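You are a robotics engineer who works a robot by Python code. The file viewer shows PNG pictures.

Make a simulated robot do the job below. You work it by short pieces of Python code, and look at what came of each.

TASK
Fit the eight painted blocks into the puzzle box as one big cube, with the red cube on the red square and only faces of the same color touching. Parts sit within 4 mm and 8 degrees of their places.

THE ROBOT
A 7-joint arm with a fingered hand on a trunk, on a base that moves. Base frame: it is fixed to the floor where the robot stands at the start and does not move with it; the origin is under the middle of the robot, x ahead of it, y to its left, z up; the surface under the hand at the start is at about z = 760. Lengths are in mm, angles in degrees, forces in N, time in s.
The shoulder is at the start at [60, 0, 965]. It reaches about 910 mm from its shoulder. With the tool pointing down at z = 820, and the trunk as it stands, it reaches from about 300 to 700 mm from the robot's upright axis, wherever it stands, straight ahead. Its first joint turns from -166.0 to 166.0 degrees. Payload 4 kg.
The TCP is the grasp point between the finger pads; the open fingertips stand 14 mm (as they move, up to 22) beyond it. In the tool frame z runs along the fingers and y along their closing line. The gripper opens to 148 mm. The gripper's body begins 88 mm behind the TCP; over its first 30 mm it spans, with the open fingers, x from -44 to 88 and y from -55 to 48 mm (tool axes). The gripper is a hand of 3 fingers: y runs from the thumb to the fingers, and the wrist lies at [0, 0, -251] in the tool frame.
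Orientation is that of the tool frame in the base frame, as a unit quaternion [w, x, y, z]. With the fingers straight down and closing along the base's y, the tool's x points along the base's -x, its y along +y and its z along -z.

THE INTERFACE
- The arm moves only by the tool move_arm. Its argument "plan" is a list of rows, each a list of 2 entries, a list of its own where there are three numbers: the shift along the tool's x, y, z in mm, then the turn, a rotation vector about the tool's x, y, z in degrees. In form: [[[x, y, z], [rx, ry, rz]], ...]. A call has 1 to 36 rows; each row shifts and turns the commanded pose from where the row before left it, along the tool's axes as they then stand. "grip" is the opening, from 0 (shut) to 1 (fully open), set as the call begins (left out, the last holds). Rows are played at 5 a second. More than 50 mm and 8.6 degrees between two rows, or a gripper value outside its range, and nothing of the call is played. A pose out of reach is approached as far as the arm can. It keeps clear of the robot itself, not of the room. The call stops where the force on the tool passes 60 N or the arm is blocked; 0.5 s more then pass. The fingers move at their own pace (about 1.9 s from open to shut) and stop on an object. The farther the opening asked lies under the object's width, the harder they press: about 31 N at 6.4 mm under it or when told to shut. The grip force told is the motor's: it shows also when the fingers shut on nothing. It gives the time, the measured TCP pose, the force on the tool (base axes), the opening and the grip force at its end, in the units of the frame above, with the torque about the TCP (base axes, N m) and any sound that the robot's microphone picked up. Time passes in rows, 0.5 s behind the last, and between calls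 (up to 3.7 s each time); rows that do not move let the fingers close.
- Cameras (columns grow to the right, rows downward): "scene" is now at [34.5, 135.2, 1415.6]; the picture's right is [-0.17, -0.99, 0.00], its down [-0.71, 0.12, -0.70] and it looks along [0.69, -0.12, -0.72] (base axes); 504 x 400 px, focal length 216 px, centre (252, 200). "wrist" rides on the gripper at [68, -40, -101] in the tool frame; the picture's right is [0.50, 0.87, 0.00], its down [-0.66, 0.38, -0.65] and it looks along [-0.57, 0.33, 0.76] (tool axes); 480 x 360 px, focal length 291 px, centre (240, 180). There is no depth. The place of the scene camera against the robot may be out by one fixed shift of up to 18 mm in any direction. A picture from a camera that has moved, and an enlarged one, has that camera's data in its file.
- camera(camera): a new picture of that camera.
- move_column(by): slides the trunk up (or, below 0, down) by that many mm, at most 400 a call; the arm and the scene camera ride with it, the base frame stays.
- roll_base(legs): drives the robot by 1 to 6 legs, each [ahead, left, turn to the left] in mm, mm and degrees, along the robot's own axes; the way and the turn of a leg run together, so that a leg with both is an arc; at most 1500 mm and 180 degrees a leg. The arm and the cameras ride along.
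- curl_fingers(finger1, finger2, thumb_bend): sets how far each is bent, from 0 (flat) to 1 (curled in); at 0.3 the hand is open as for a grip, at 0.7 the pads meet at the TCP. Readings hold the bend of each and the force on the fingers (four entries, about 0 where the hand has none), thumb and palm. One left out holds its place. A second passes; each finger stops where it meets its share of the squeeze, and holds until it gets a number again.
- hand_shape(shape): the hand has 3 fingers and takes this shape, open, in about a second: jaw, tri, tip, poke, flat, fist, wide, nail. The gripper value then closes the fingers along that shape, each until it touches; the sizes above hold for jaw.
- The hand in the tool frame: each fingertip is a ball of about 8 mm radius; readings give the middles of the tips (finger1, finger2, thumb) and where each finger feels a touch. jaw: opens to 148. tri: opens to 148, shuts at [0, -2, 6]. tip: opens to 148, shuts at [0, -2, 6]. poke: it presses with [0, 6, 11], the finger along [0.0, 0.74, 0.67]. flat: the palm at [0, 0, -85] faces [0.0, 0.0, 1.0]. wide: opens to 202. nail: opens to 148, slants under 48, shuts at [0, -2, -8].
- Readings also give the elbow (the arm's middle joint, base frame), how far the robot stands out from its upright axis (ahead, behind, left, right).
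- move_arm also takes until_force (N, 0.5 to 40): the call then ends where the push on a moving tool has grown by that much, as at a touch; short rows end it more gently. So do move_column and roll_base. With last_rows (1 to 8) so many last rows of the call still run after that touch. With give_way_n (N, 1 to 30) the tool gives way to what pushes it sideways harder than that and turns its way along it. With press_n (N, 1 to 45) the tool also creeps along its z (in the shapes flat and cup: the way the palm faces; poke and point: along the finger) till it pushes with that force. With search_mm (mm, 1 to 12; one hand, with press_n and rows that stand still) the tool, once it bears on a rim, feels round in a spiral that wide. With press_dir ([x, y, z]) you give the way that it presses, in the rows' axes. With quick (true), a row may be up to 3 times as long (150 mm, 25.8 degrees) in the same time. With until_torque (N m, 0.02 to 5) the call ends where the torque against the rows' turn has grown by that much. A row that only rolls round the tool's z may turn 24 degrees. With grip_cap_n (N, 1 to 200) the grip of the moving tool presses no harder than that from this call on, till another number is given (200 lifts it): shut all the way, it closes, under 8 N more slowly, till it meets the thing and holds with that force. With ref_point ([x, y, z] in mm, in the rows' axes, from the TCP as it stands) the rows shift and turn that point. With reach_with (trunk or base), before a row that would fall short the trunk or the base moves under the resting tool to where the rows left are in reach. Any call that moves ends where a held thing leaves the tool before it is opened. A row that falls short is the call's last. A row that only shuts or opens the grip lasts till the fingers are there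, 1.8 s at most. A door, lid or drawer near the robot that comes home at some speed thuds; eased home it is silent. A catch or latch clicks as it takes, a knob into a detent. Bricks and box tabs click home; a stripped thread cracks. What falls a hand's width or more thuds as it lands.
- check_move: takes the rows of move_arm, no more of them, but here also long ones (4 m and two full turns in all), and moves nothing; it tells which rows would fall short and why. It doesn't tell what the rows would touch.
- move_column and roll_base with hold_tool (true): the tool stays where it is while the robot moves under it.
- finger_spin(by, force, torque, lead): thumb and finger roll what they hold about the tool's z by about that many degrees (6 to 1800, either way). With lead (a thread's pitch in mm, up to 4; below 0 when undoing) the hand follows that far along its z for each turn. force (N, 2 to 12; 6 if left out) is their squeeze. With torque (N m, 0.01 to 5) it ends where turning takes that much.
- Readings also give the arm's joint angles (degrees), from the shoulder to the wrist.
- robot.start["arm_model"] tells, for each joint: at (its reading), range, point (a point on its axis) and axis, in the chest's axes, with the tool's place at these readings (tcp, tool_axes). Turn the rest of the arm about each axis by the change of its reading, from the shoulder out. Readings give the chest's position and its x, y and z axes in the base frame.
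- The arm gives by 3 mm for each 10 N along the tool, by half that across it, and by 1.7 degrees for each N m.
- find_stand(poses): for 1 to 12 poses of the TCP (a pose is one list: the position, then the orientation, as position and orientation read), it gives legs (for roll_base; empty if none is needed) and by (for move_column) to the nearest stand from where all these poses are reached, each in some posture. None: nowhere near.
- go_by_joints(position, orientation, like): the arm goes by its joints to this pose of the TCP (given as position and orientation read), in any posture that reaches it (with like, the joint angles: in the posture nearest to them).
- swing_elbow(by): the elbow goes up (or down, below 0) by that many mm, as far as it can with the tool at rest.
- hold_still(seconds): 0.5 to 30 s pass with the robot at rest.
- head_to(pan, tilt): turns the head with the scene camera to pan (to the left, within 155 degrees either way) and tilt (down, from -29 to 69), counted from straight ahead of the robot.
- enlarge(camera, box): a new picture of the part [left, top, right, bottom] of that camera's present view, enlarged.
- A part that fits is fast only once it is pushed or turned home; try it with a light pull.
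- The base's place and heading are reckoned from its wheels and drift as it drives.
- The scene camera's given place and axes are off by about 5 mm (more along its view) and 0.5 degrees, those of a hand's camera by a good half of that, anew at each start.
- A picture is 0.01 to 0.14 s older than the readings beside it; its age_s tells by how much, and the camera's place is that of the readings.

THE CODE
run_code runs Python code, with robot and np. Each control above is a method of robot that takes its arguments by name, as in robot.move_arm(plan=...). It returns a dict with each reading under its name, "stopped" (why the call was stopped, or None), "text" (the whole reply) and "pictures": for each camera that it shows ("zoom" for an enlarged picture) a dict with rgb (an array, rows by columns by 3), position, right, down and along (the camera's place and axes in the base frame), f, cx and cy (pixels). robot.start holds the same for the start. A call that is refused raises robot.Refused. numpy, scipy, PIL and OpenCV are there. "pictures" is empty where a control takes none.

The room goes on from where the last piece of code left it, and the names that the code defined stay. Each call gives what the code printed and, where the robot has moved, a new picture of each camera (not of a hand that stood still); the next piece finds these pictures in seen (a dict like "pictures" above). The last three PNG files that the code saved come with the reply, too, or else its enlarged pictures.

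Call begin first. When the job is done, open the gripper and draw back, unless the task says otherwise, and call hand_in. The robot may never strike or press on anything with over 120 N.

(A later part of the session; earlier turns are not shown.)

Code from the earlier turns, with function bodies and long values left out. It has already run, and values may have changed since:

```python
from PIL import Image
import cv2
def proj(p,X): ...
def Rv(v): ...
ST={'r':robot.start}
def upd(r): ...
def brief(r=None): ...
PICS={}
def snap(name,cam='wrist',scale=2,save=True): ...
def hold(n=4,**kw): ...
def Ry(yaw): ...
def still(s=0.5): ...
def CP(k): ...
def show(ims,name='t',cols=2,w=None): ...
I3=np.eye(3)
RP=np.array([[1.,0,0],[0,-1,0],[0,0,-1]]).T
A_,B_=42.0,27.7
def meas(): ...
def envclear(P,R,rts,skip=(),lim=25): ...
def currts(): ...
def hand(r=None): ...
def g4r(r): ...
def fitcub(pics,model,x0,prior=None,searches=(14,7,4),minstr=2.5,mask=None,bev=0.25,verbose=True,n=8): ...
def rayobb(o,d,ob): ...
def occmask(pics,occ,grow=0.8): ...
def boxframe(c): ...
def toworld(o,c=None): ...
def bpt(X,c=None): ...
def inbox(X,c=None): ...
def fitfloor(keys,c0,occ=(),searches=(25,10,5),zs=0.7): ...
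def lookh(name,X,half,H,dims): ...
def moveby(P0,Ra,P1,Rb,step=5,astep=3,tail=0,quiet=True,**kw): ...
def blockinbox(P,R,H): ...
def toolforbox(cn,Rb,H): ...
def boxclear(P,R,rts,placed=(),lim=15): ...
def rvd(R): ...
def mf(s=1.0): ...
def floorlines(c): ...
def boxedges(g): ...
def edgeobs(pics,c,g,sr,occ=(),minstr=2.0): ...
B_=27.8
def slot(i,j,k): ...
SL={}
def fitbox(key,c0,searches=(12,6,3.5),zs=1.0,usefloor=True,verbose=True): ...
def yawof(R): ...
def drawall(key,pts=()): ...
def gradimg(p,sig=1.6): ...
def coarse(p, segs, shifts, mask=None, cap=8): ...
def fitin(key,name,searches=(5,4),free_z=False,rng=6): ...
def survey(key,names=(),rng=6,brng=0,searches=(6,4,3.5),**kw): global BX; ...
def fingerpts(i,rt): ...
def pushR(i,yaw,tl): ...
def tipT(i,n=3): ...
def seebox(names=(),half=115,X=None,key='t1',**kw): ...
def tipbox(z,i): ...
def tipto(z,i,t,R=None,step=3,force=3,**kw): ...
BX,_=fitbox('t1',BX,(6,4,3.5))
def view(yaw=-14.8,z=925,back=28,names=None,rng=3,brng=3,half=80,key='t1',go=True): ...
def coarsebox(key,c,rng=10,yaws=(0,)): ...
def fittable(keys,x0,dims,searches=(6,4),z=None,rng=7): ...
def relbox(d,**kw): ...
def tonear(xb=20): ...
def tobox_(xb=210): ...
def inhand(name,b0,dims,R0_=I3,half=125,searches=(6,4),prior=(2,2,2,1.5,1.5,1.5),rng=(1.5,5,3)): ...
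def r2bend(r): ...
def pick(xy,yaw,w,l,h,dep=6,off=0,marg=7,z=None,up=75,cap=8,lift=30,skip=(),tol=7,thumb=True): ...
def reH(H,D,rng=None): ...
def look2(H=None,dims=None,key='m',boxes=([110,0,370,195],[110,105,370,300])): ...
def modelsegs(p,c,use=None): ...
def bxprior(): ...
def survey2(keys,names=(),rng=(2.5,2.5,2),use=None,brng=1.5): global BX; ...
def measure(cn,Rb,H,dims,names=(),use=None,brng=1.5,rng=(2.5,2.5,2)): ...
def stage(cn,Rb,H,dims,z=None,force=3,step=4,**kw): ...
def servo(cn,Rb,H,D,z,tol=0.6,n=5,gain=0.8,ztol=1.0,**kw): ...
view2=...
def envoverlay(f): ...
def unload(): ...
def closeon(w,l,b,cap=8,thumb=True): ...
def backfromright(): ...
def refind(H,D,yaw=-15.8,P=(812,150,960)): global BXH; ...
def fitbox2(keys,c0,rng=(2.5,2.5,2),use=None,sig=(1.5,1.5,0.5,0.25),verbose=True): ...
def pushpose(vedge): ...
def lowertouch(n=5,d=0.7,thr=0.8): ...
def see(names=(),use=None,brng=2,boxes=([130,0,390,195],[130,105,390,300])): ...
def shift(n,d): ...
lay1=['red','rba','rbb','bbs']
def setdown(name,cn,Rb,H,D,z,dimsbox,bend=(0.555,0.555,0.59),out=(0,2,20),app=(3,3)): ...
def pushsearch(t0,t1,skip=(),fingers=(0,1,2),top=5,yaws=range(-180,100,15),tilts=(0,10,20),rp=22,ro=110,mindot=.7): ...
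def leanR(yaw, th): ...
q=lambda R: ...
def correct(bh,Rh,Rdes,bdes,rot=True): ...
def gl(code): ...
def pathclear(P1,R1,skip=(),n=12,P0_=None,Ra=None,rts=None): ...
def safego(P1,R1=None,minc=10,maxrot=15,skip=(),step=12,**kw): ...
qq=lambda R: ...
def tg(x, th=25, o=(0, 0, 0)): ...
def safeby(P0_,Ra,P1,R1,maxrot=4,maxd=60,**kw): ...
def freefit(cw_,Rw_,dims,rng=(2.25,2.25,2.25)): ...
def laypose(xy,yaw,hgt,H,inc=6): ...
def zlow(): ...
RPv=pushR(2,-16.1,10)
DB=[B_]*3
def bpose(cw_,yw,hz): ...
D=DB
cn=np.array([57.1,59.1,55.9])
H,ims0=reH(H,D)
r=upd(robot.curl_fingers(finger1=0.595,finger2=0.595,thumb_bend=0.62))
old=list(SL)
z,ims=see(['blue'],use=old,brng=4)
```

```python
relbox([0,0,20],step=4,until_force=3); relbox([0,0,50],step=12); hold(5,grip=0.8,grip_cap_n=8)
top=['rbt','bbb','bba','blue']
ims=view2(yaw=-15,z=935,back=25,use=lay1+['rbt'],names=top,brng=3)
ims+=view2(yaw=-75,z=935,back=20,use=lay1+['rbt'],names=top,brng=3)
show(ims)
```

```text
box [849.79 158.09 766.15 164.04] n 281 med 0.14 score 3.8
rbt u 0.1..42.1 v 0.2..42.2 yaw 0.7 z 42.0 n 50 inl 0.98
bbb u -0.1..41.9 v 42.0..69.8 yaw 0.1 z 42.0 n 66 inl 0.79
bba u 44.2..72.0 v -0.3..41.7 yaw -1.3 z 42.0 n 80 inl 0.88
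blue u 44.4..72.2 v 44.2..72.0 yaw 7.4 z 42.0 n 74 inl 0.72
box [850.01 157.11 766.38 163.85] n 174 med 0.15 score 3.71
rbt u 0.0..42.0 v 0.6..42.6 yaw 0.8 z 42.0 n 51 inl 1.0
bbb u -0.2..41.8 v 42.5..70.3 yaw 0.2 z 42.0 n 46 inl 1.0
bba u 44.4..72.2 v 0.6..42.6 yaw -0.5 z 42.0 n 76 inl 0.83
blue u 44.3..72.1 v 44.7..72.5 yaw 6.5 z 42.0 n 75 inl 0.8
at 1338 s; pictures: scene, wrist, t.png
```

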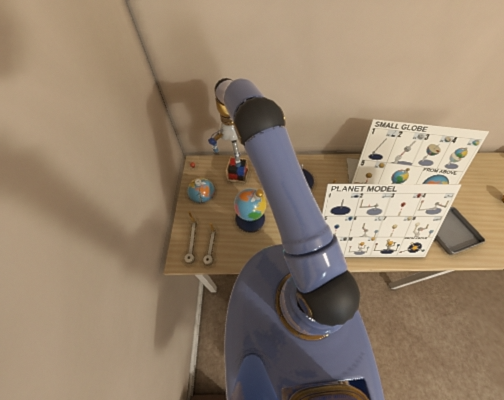

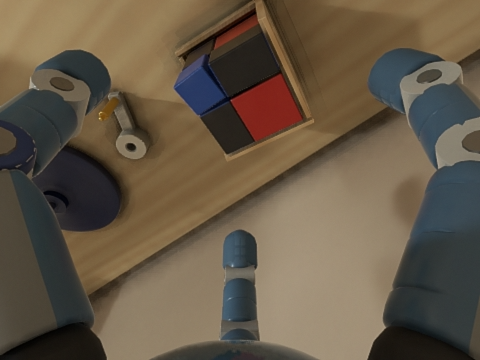

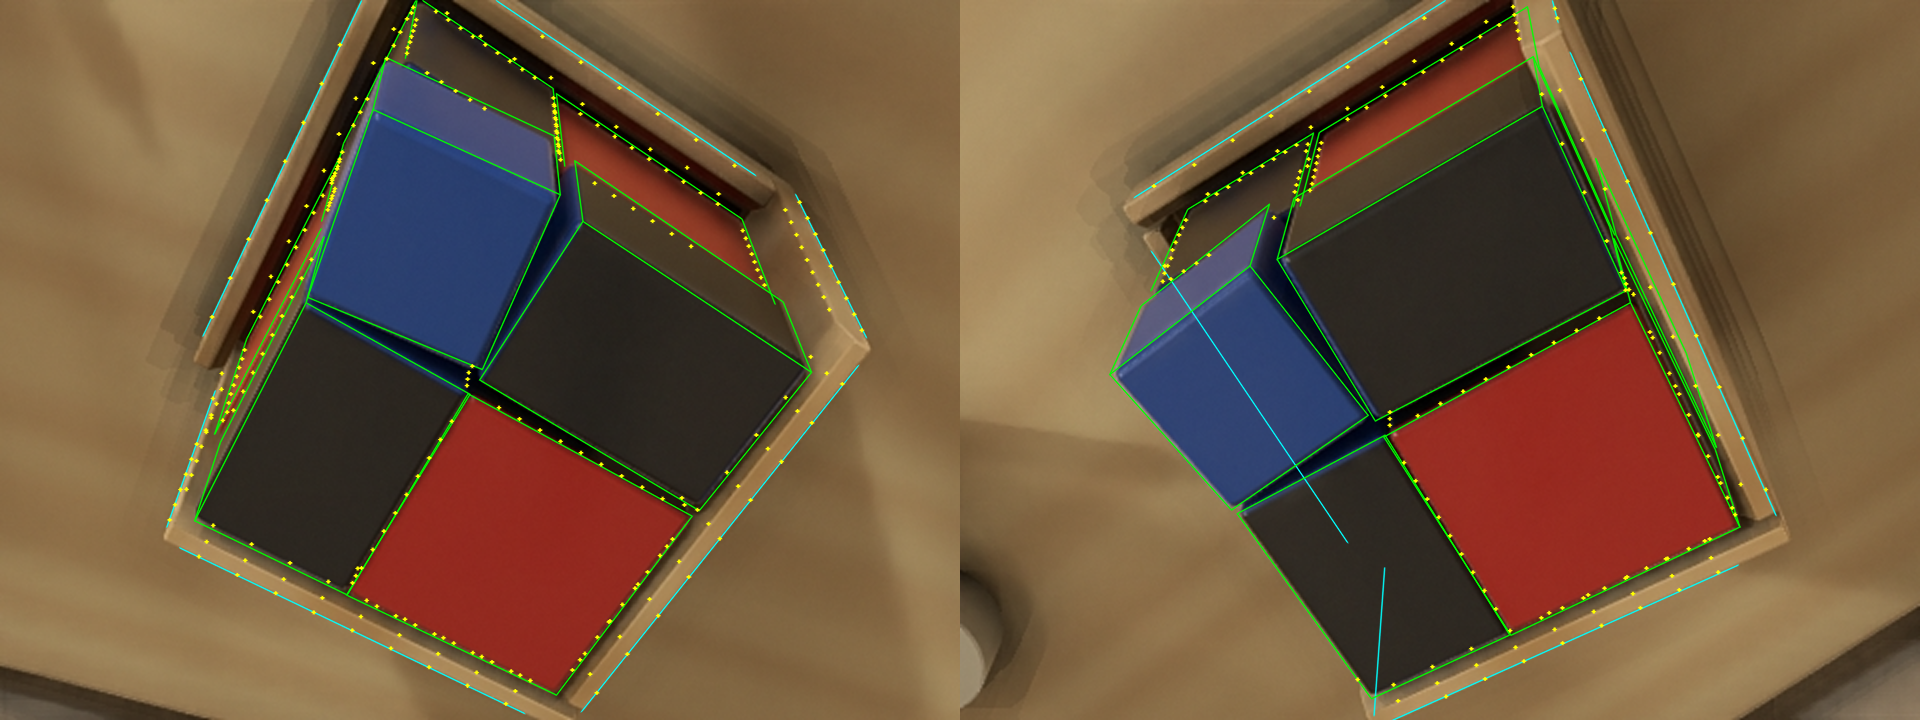

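```python
RPu=pushR(2,-106.0,10)
r=upd(robot.curl_fingers(finger1=0.1,finger2=0.1,thumb_bend=0.58)); still(3.0); hand()
for t_ in ([88,21,61],[79,21,61],[88,57,61],[79,57,61]):
    P_=bpt(t_)-RPu@tipT(2)
    print(t_,envclear(P_,RPu,currts(),skip=('box',),lim=45),boxclear(P_,RPu,currts(),list(SL),lim=16))
safego(bpt([88,21,125])-RPu@tipT(2),RPu,maxrot=40,skip=('box',),minc=15,step=8); hand()
z,ims=see([],use=list(SL),brng=3); print(tipbox(z,2)); show(ims)
```

```text
tips [[90.4, 52.7, -6.4], [-89.8, 52.4, -6.2], [-0.4, -26.6, 2.0]] r [104.6 104.   26.6] bend [0.1, 0.1, 0.58] ff [0.0, 0.1, 0.1, 0.0, 0.0, 0.0] gf 0.0 gap 104.8
[88, 21, 61] {} {'wallY': (13.6, 2), 'rba': (14.4, 2), 'bba': (7.1, 2)}
[79, 21, 61] {} {'wallY': (11.0, 2), 'rba': (8.9, 2), 'bba': (-1.9, 2)}
[88, 57, 61] {} {'bbs': (13.8, 2), 'bba': (12.5, 2), 'blue': (6.8, 2)}
[79, 57, 61] {} {'rba': (14.1, 2), 'bbs': (8.5, 2), 'bba': (6.8, 2), 'blue': (-2.1, 2)}
rot 32.5 {}
t 1345.3 stop None p [839.2, 181.9, 898.1] y [ 0.94 -0.28  0.18] z [ 0.17 -0.05 -0.98] F [0.0, 0.0, 1.5] gap 104.5 gf 0.0 J [-31.6, 52.7, -20.3, 78.1, 14.6, 43.4, 27.1]
tips [[90.4, 52.7, -6.4], [-89.9, 51.9, -6.9], [0.4, -25.8, 1.7]] r [104.6 103.8  25.8] bend [0.1, 0.1, 0.57] ff [0.0, 0.0, 0.1, 0.1, 0.0, 0.0] gf 0.0 gap 104.5
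box [850.16 157.15 766.91 163.79] n 399 med 0.15 score 3.86
[ 85.29  20.93 125.69]
at 1346 s; pictures: scene, wrist, t.png
```

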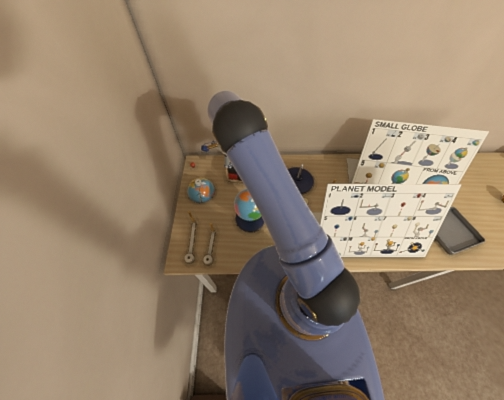

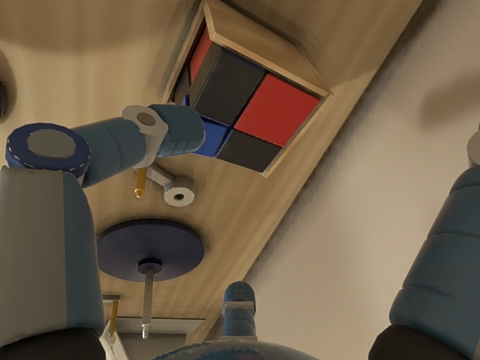

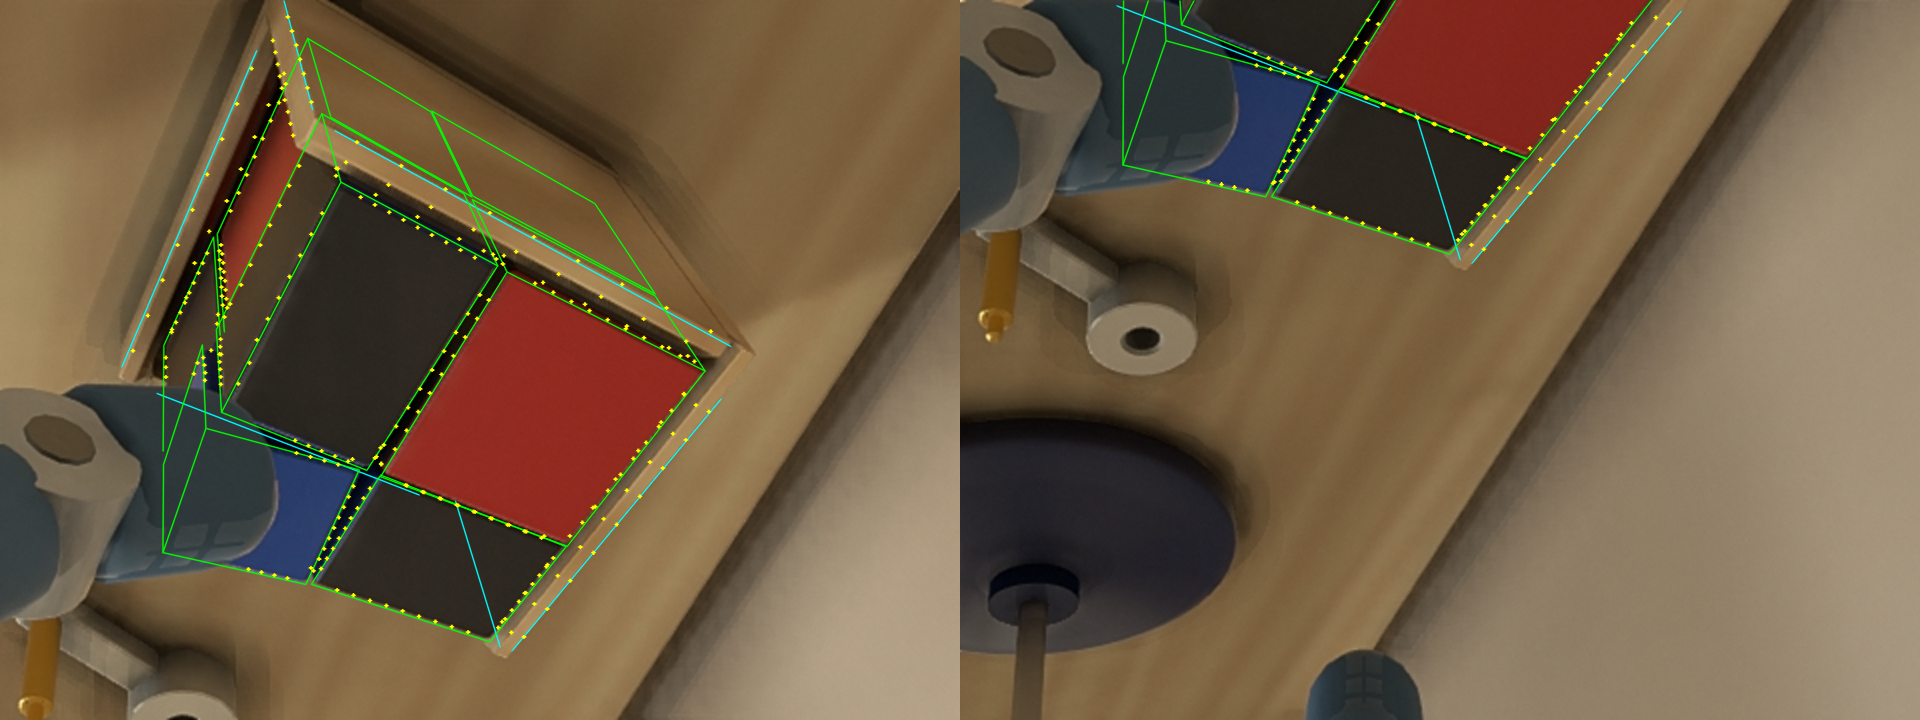

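```python
def nudge(z,name,ax,goal,use,n=6,offs=9.3):
    # goal: wanted coordinate of the block's middle along ax
    ims=None
    for i in range(n):
        t_=tipbox(z,2); c_=SL[name][0]; face=c_[ax]+SL[name][2][ax]/2
        free=max(t_[ax]-offs-face,0); need=c_[ax]-goal
        if need<0.35: break
        dd_=np.zeros(3); dd_[ax]=-(free-0.3 if free>2.5 else min(free+need,1.3))
        r=relbox(dd_,step=1.0,until_force=2.2); f_=mf(.8)
        z,ims=see([name],use=use,brng=2); print('  moved',dd_[ax].round(1),'tip',tipbox(z,2),'F',f_)
        if np.linalg.norm(f_[:2])>0.8: break
    return z,ims
r=tipto(z,2,[90,22,85],step=5)
z,ims=see([],use=list(SL),brng=2); print(tipbox(z,2))
r=tipto(z,2,[88,22,61],step=3)
z,ims=see(['bba'],use=lay1+['rbt','bbb'],brng=2); print(tipbox(z,2))
z,ims2=nudge(z,'bba',0,56.4,lay1+['rbt','bbb']); show(ims2 or ims)
```

```text
box [849.17 157.11 766.93 163.91] n 432 med 0.15 score 3.73
[89.31 21.52 85.6 ]
box [851.06 157.43 766.73 163.96] n 236 med 0.13 score 3.69
bba u 44.0..71.8 v 1.4..43.4 yaw -1.9 z 42.0 n 54 inl 0.89
[88.47 22.71 60.41]
box [849.2  157.55 767.26 164.02] n 222 med 0.13 score 3.58
bba u 43.3..71.1 v 1.3..43.3 yaw -1.8 z 42.0 n 50 inl 0.92
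  moved -7.1 tip [80.54 23.16 60.67] F [0.32 0.01 0.24]
box [849.2  157.53 767.26 164.03] n 222 med 0.13 score 3.6
bba u 43.3..71.1 v 1.3..43.3 yaw -1.9 z 42.0 n 49 inl 0.92
  moved -0.9 tip [80.47 23.01 60.37] F [ 0.01 -0.07 -0.16]
box [849.78 157.49 767.02 164.02] n 224 med 0.12 score 3.61
bba u 42.2..70.0 v 1.4..43.4 yaw -2.8 z 42.0 n 48 inl 0.88
  moved -0.9 tip [79.48 22.61 60.14] F [-0.1  -0.25  0.02]
at 1358 s; pictures: scene, wrist, t.png
```

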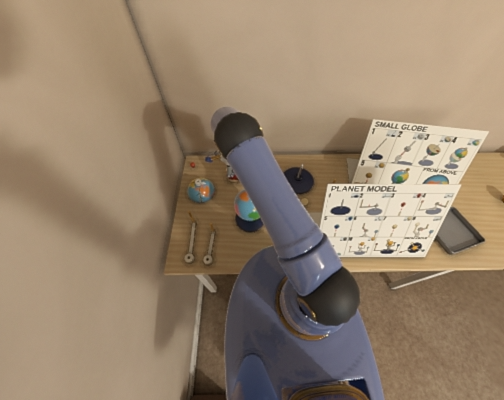

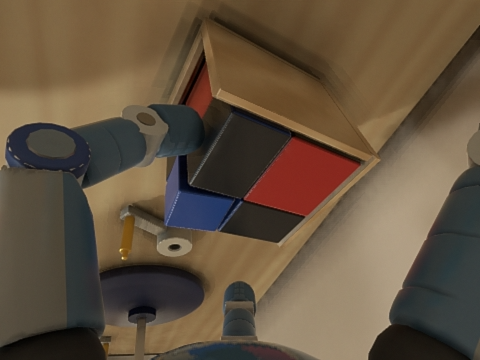

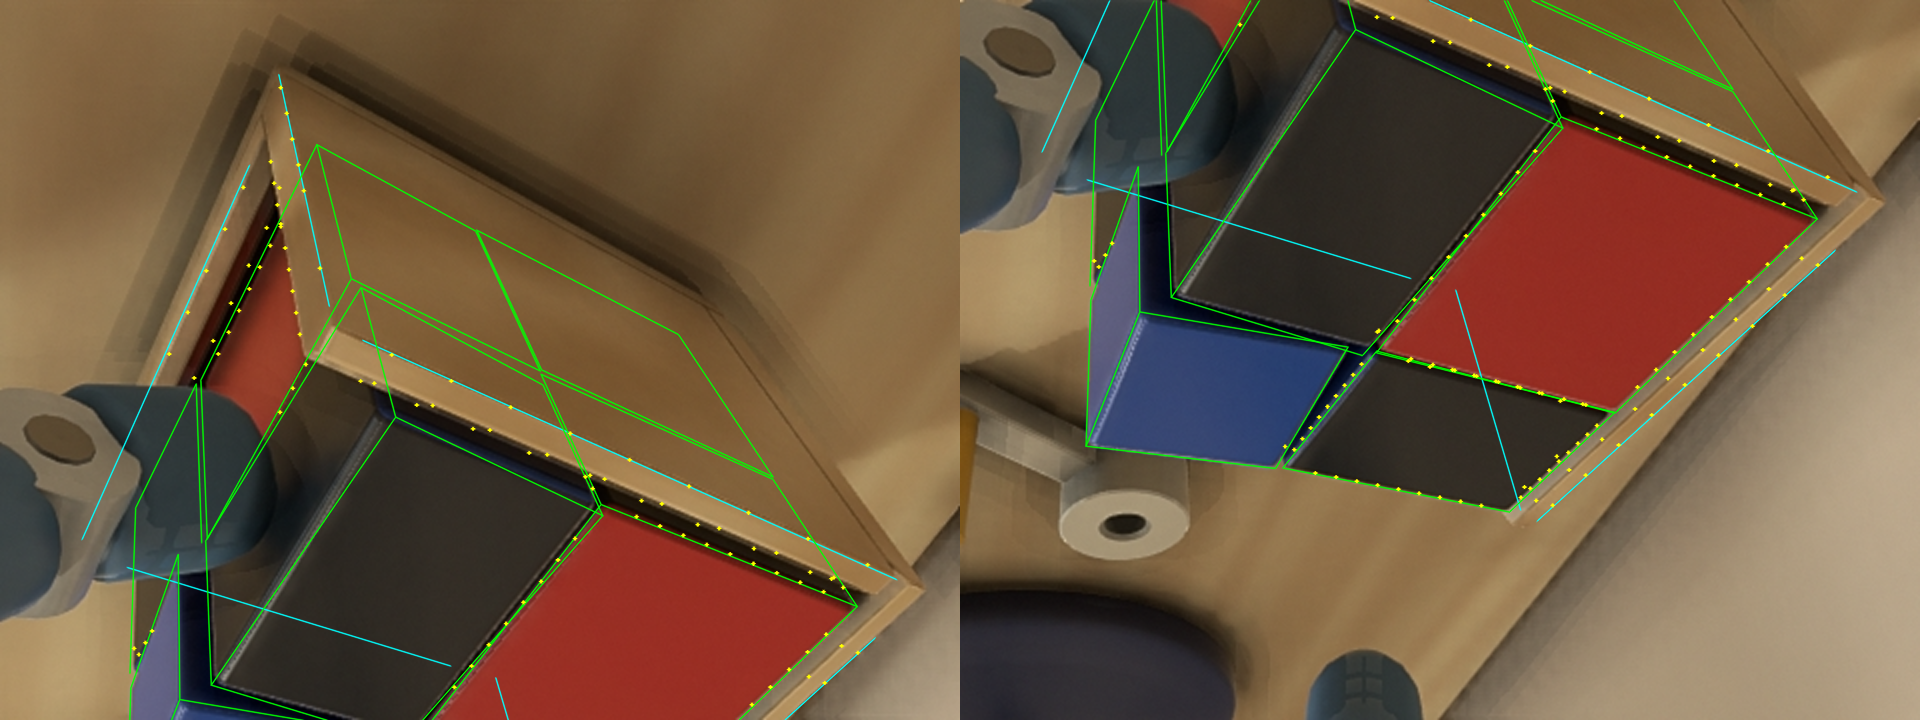

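```python
r=relbox([-0.7,0,0],step=.7,until_force=2.2); print(mf(1.0))
SL['bba']=(np.array([56.5,21.5,55.9]),I3,np.array([B_,A_,B_]))
relbox([10,0,1],step=3); relbox([0,34,0],step=5,until_force=2.5)
z,ims=see(['blue','bba'],use=lay1+['rbt','bbb'],brng=2); print(tipbox(z,2))
r=tipto(z,2,[87,56,60.5],step=2)
z,ims=see(['blue'],use=lay1+['rbt','bbb'],brng=2); print(tipbox(z,2))
z,ims2=nudge(z,'blue',0,56.2,lay1+['rbt','bbb']); show(ims2 or ims)
```

```text
[-0.26  0.08  0.11]
box [849.87 156.7  767.14 163.69] n 212 med 0.14 score 3.76
blue u 44.2..72.0 v 45.1..72.9 yaw 7.3 z 42.0 n 76 inl 0.82
bba u 42.7..70.5 v 0.7..42.7 yaw 0.7 z 42.0 n 70 inl 0.84
[88.58 56.95 61.79]
box [849.82 157.5  765.85 163.68] n 203 med 0.14 score 3.73
blue u 44.3..72.1 v 45.0..72.8 yaw 7.2 z 42.0 n 71 inl 0.86
[87.02 55.2  59.96]
box [849.8  157.03 766.67 163.65] n 202 med 0.14 score 3.74
blue u 44.1..71.9 v 45.2..73.0 yaw 7.3 z 42.0 n 63 inl 0.83
  moved -5.3 tip [81.84 55.77 59.66] F [0.25 0.3  0.37]
box [850.04 157.38 766.21 163.7 ] n 204 med 0.13 score 3.73
blue u 44.2..72.0 v 45.1..72.9 yaw 7.2 z 42.0 n 64 inl 0.84
  moved -1.3 tip [80.85 55.44 59.2 ] F [ 0.21 -0.38  0.31]
box [849.41 157.61 767.08 163.67] n 206 med 0.15 score 3.74
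blue u 42.5..70.3 v 45.7..73.5 yaw 1.7 z 42.0 n 61 inl 1.0
  moved -1.3 tip [78.71 57.82 61.08] F [-0.36  0.13 -0.11]
at 1371 s; pictures: scene, wrist, t.png
```

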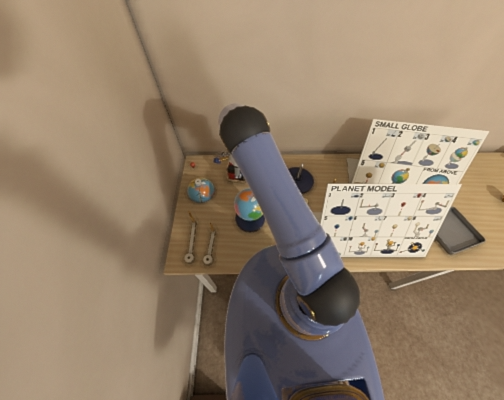

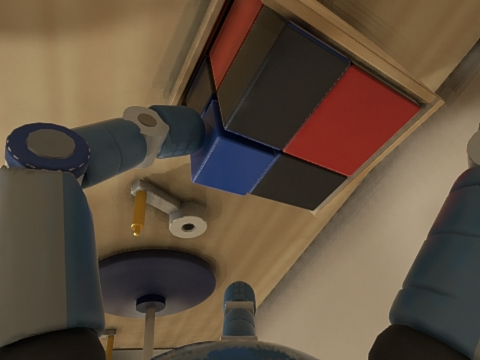

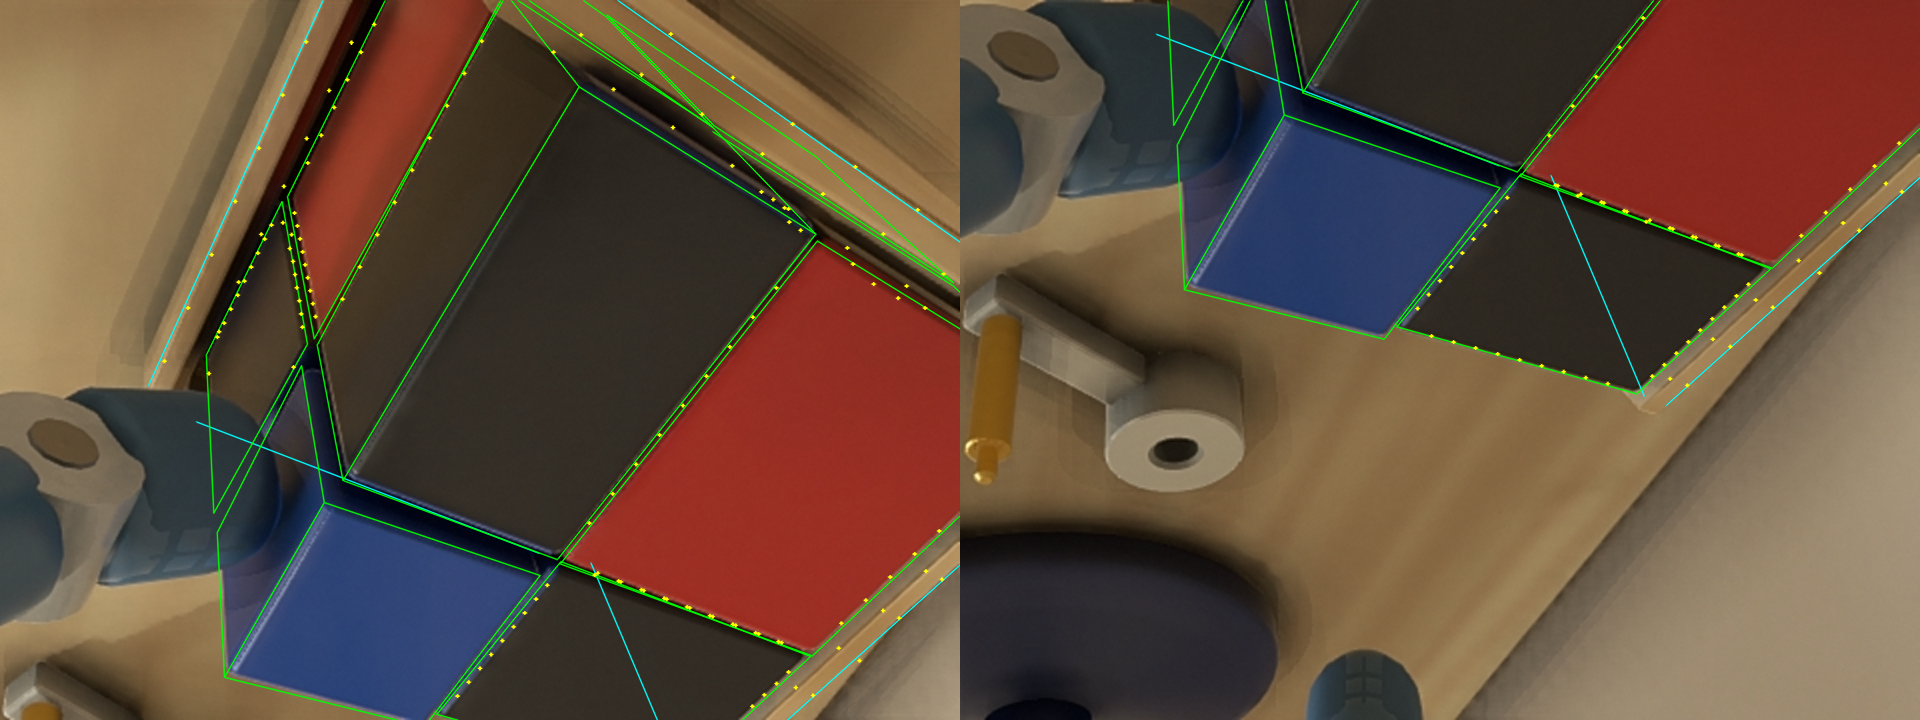

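```python
relbox([9,0,1],step=3); relbox([2,0,65],step=10)
for t_ in ([56.5,90,61],[56.5,79,61]):
    P_=bpt(t_)-RPv@tipT(2)
    print(t_,envclear(P_,RPv,currts(),skip=('box',),lim=45),boxclear(P_,RPv,currts(),list(SL),lim=16))
safego(bpt([60,92,135])-RPv@tipT(2),RPv,maxrot=100,skip=('box',),minc=15,step=8); hand()
z,ims=see([],use=list(SL),brng=3); print(tipbox(z,2))
r=tipto(z,2,[57,91,85],step=5)
z,ims=see([],use=list(SL),brng=2); print(tipbox(z,2))
r=tipto(z,2,[56.5,89,61],step=3)
z,ims=see(['blue'],use=lay1+['rbt','bbb','bba'],brng=2); print(tipbox(z,2))
z,ims2=nudge(z,'blue',1,56.5,lay1+['rbt','bbb','bba']); show(ims2 or ims)
```

```text
[56.5, 90, 61] {'globe': (44.8, 4)} {'bbs': (14.3, 2), 'blue': (7.4, 2)}
[56.5, 79, 61] {} {'rbb': (13.3, 2), 'bbs': (7.0, 2), 'bbb': (9.3, 2), 'blue': (-3.6, 2)}
rot 90.1 {}
t 1378.8 stop None p [824.9, 140.8, 905.4] y [0.27 0.95 0.17] z [ 0.05  0.16 -0.98] F [-0.3, 0.5, 0.0] gap 104.5 gf 0.1 J [-1.4, 49.4, 12.4, 80.7, -0.7, 46.2, -63.7]
tips [[90.4, 52.7, -6.4], [-89.9, 51.9, -6.9], [-1.2, -25.1, 0.3]] r [104.6 103.8  25.1] bend [0.1, 0.1, 0.58] ff [0.0, 0.0, 0.1, 0.1, 0.0, 0.0] gf 0.1 gap 104.5
box [850.24 157.4  766.99 163.89] n 593 med 0.19 score 3.81
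[ 61.74  92.55 134.66]
box [849.87 158.87 766.01 163.66] n 638 med 0.17 score 3.71
[55.72 90.21 84.55]
box [849.38 158.28 767.07 163.83] n 494 med 0.17 score 3.56
blue u 42.4..70.2 v 45.6..73.4 yaw 1.3 z 42.0 n 94 inl 0.79
[57.01 89.87 60.74]
box [850.24 158.92 766.95 163.75] n 474 med 0.16 score 3.55
blue u 42.4..70.2 v 45.3..73.1 yaw 2.3 z 42.0 n 83 inl 0.73
  moved -6.9 tip [56.84 82.74 61.29] F [-0.17  0.19 -0.06]
box [849.87 159.33 766.13 163.82] n 475 med 0.17 score 3.55
blue u 42.5..70.3 v 44.9..72.7 yaw 2.7 z 42.0 n 82 inl 0.78
  moved -1.3 tip [56.91 81.5  60.84] F [-0.06 -0.11  0.11]
box [850.08 158.72 767.28 163.95] n 464 med 0.15 score 3.56
blue u 42.6..70.4 v 43.6..71.4 yaw 2.3 z 42.0 n 81 inl 0.77
  moved -1.3 tip [57.12 80.31 60.37] F [ 0.04 -0.07 -0.1 ]
box [849.21 158.25 766.26 163.87] n 475 med 0.14 score 3.53
blue u 42.6..70.4 v 42.4..70.2 yaw 2.2 z 42.0 n 80 inl 0.76
  moved -1.0 tip [57.19 79.18 61.03] F [-0.07 -0.27  0.15]
at 1394 s; pictures: scene, wrist, t.png
```

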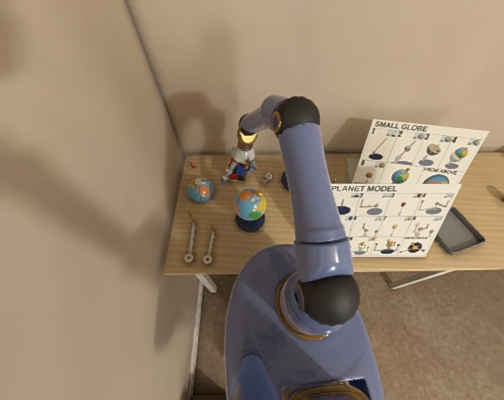

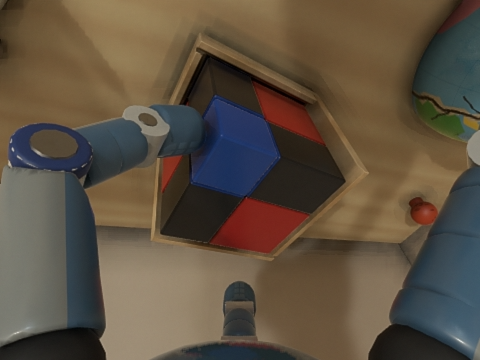

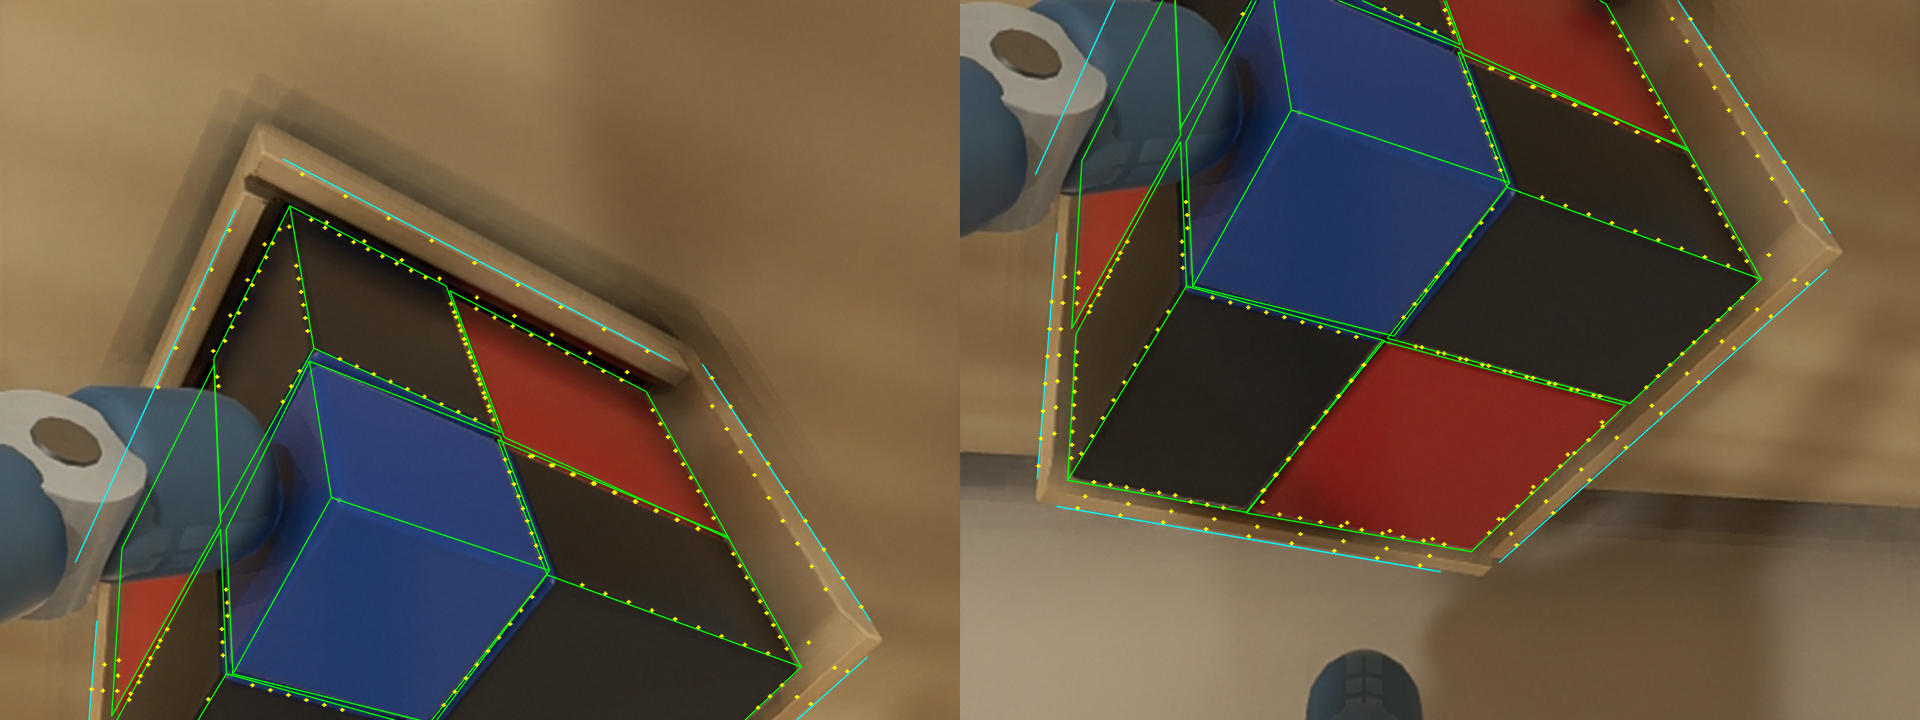

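```python
relbox([0,10,1],step=3); relbox([0,3,80],step=10); hold(6,grip=0.8,grip_cap_n=8)
raw=[]
for yaw_,zz_,bk in ((20,940,45),(-30,935,35),(-80,935,25)):
    im_=view2(yaw=yaw_,z=zz_,back=bk,use=list(SL),names=list(SL),brng=1.5)
    raw.append(cv2.resize(PICS['m0']['rgb'],None,fx=4/3,fy=4/3,interpolation=cv2.INTER_CUBIC))
Image.fromarray(np.hstack(raw)).save('t.png')
```

```text
box [849.84 158.31 766.13 163.93] n 479 med 0.19 score 3.78
code44:16: RuntimeWarning: invalid value encountered in scalar divide
  sc.append((np.minimum(np.linalg.norm(g,axis=1),cap)*Wt).sum()/Wt.sum())
red u -1.1..40.9 v -1.3..40.7 yaw -3.5 z 0.0 n 4 inl 1.0
rbb u 1.1..43.1 v 43.2..71.0 yaw -1.2 z 0.0 n 44 inl 1.0
rba u 42.2..70.0 v -1.1..40.9 yaw -2.6 z 0.0 n 4 inl 1.0
bbs u 43.5..71.3 v 44.1..71.9 yaw -1.6 z 0.0 n 44 inl 0.91
rbt u 0.2..42.2 v 0.4..42.4 yaw 0.5 z 42.0 n 45 inl 1.0
bbb u -0.4..41.6 v 42.4..70.2 yaw 1.4 z 42.0 n 75 inl 0.91
bba u 42.0..69.8 v -0.4..41.6 yaw 0.2 z 42.0 n 62 inl 0.77
blue u 43.0..70.8 v 43.9..71.7 yaw -0.2 z 42.0 n 94 inl 0.72
box [850.4  159.24 767.   163.75] n 426 med 0.18 score 3.75
red u -2.6..39.4 v -2.8..39.2 yaw -7.5 z 0.0 n 4 inl 1.0
rbb u -0.4..41.6 v 42.9..70.7 yaw -5.1 z 0.0 n 6 inl 1.0
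rba u 43.0..70.8 v 1.1..43.1 yaw 0.6 z 0.0 n 44 inl 1.0
bbs u 44.7..72.5 v 43.0..70.8 yaw 4.1 z 0.0 n 35 inl 0.86
rbt u 0.0..42.0 v 0.3..42.3 yaw 0.4 z 42.0 n 50 inl 1.0
bbb u -0.3..41.7 v 43.3..71.1 yaw 0.9 z 42.0 n 44 inl 0.73
bba u 41.9..69.7 v -0.2..41.8 yaw -0.2 z 42.0 n 84 inl 0.8
blue u 44.2..72.0 v 43.5..71.3 yaw 0.3 z 42.0 n 74 inl 0.77
box [850.79 157.5  765.76 164.08] n 358 med 0.18 score 3.45
red u -4.0..38.0 v -4.4..37.6 yaw -11.5 z 0.0 n 14 inl 0.5
rbb u -1.9..40.1 v 41.4..69.2 yaw -9.1 z 0.0 n 4 inl 1.0
rba u 43.3..71.1 v 0.2..42.2 yaw -0.0 z 0.0 n 34 inl 1.0
bbs u 44.5..72.3 v 42.1..69.9 yaw -3.5 z 0.0 n 41 inl 0.98
rbt u 0.0..42.0 v 1.0..43.0 yaw 0.3 z 42.0 n 48 inl 0.98
bbb u -0.0..42.0 v 43.3..71.1 yaw 0.5 z 42.0 n 47 inl 0.98
bba u 42.9..70.7 v 0.8..42.8 yaw 0.1 z 42.0 n 70 inl 0.83
blue u 43.1..70.9 v 42.9..70.7 yaw -1.3 z 42.0 n 74 inl 0.91
at 1408 s; pictures: scene, wrist, t.png
```

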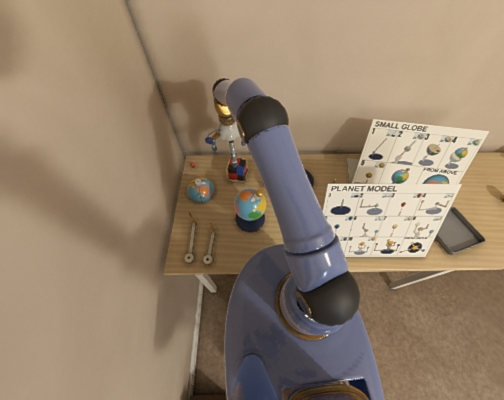

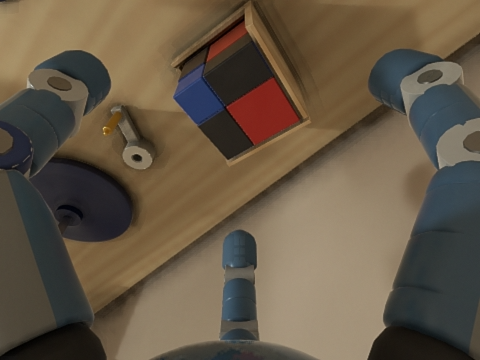

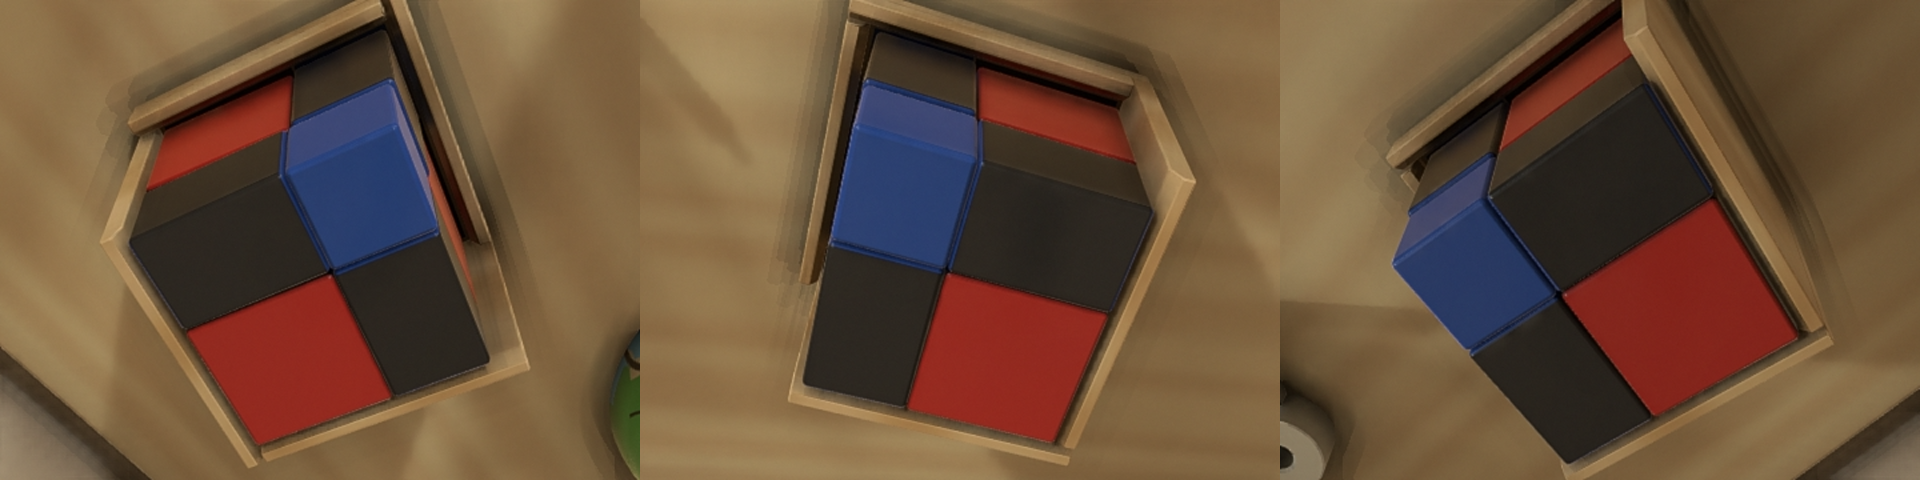

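```python
print('cross in box frame',inbox(np.array(BX[:3])))
P_,R_=meas(); safego([P_[0],P_[1],1050],skip=('box',),minc=20,step=20)
safego([660,180,1085],Ry(-30),maxrot=60,minc=25,step=20)
bx,by,_=ST['r']['robot x, y, heading']
r=upd(robot.roll_base(legs=[[0-bx,-by,0]])); brief()
safego([400,290,1080],maxrot=5,minc=25,step=20); hold(5,grip=1.0)
s0=robot.start['pictures']['scene']; s1=robot.camera(camera='scene')['pictures']['scene']
def topview(p):
    xs=np.arange(1000,380,-1.); ys=np.arange(470,-900,-1.); Xg,Yg=np.meshgrid(xs,ys,indexing='ij')
    uv=proj(p,np.c_[Xg.ravel(),Yg.ravel(),np.full(Xg.size,762.)]).reshape(*Xg.shape,2).astype(np.float32)
    return cv2.remap(p['rgb'],uv[...,0]-.5,uv[...,1]-.5,cv2.INTER_CUBIC)
Image.fromarray(np.vstack([topview(s0),topview(s1)])).save('t.png')
```

```text
cross in box frame [43.6 43.6  0. ]
rot 0.1 {}
t 1410.8 stop None p [845.1, 183.9, 1048.6] y [0.98 0.18 0.  ] z [ 0.  0. -1.] F [0.1, -0.3, -0.4] gap 117.6 gf 0.0 J [-19.5, 48.9, -6.2, 52.9, 4.8, 78.3, 5.0]
rot 49.9 {}
t 1414.3 stop None p [658.8, 181.4, 1084.8] y [0.5  0.87 0.  ] z [ 0.01  0.   -1.  ] F [-0.1, 0.2, 0.5] gap 117.6 gf 0.1 J [-21.7, 14.8, 2.6, 102.5, -0.9, 62.4, -34.8]
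t 1416.1 stop None p [443.6, 174.6, 1087.0] y [0.51 0.86 0.  ] z [ 0.  0. -1.] F [0.5, 0.0, -0.7] gap 117.6 gf 0.0 J [-21.7, 14.9, 2.6, 102.2, -0.8, 62.9, -34.7]
rot 0.1 {}
t 1419.0 stop None p [400.5, 291.1, 1079.5] y [ 0.51  0.86 -0.  ] z [-0. -0. -1.] F [0.7, -0.2, 0.1] gap 117.6 gf 0.0 J [-33.7, 19.6, 7.6, 97.0, -3.0, 63.7, -17.0]
at 1421 s; pictures: scene, wrist, t.png
```

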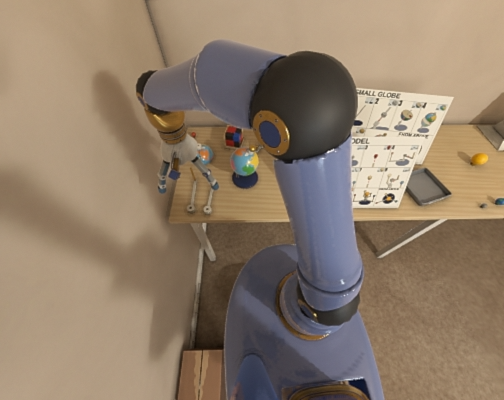

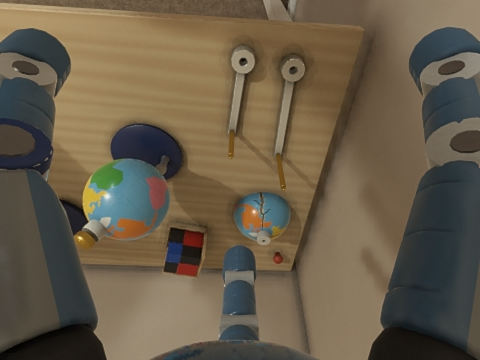

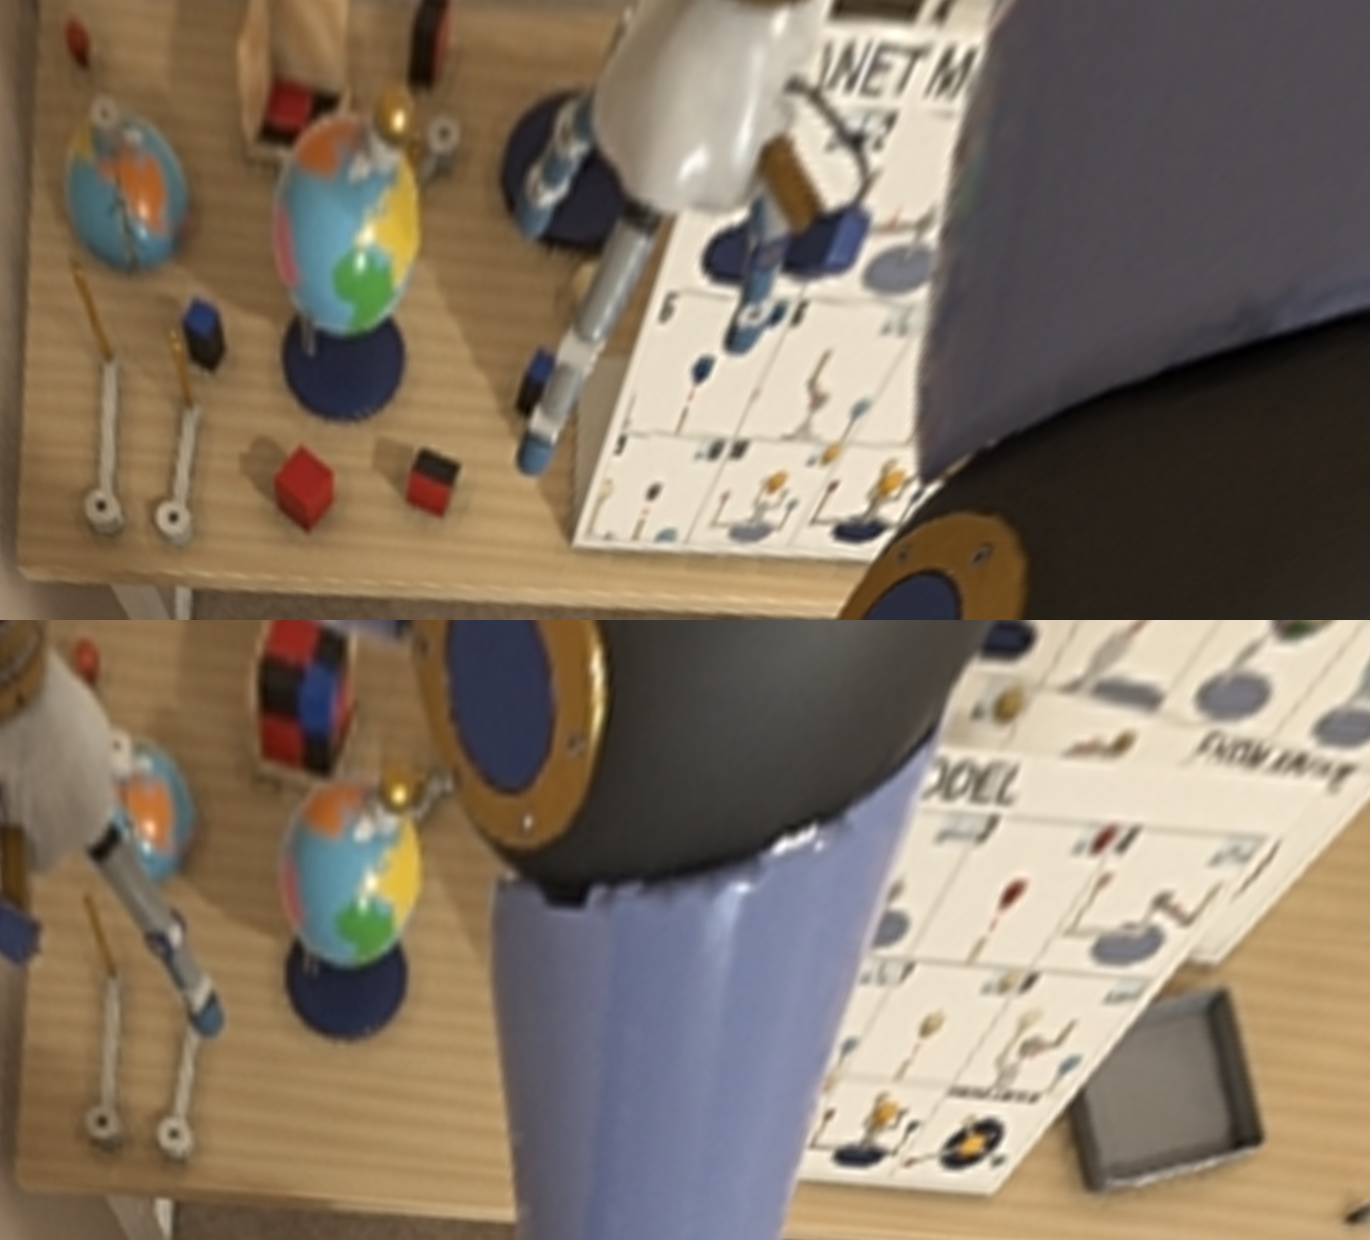

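```python
safego([420,90,1090],Ry(-75),maxrot=50,minc=25,step=20)
snap('fin',save=False); p1=CP('fin')
def topv(p):
    xs=np.arange(1000,380,-1.); ys=np.arange(450,-300,-1.); Xg,Yg=np.meshgrid(xs,ys,indexing='ij')
    uv=proj(p,np.c_[Xg.ravel(),Yg.ravel(),np.full(Xg.size,762.)]).reshape(*Xg.shape,2).astype(np.float32)
    return cv2.remap(p['rgb'],uv[...,0]-.5,uv[...,1]-.5,cv2.INTER_CUBIC)
Image.fromarray(np.hstack([topv(s0),topv(p1)])).save('t.png'); hand(); print(mf(1.0))
```

```text
rot 44.7 {}
t 1424.3 stop None p [418.4, 88.7, 1090.1] y [0.96 0.26 0.  ] z [ 0.  0. -1.] F [0.4, 0.2, -0.3] gap 148.0 gf 0.1 J [-18.8, 6.4, -6.0, 112.9, 1.1, 60.7, -2.4]
tips [[71.4, 40.7, 6.2], [-71.2, 41.1, 5.4], [0.4, -81.8, 6.2]] r [82.2 82.2 81.8] bend [0.3, 0.3, 0.3] ff [0.1, 0.0, 0.0, 0.1, 0.0, 0.0] gf 0.1 gap 148.0
[ 0.26 -0.08  0.  ]
at 1425 s; pictures: scene, wrist, t.png
```

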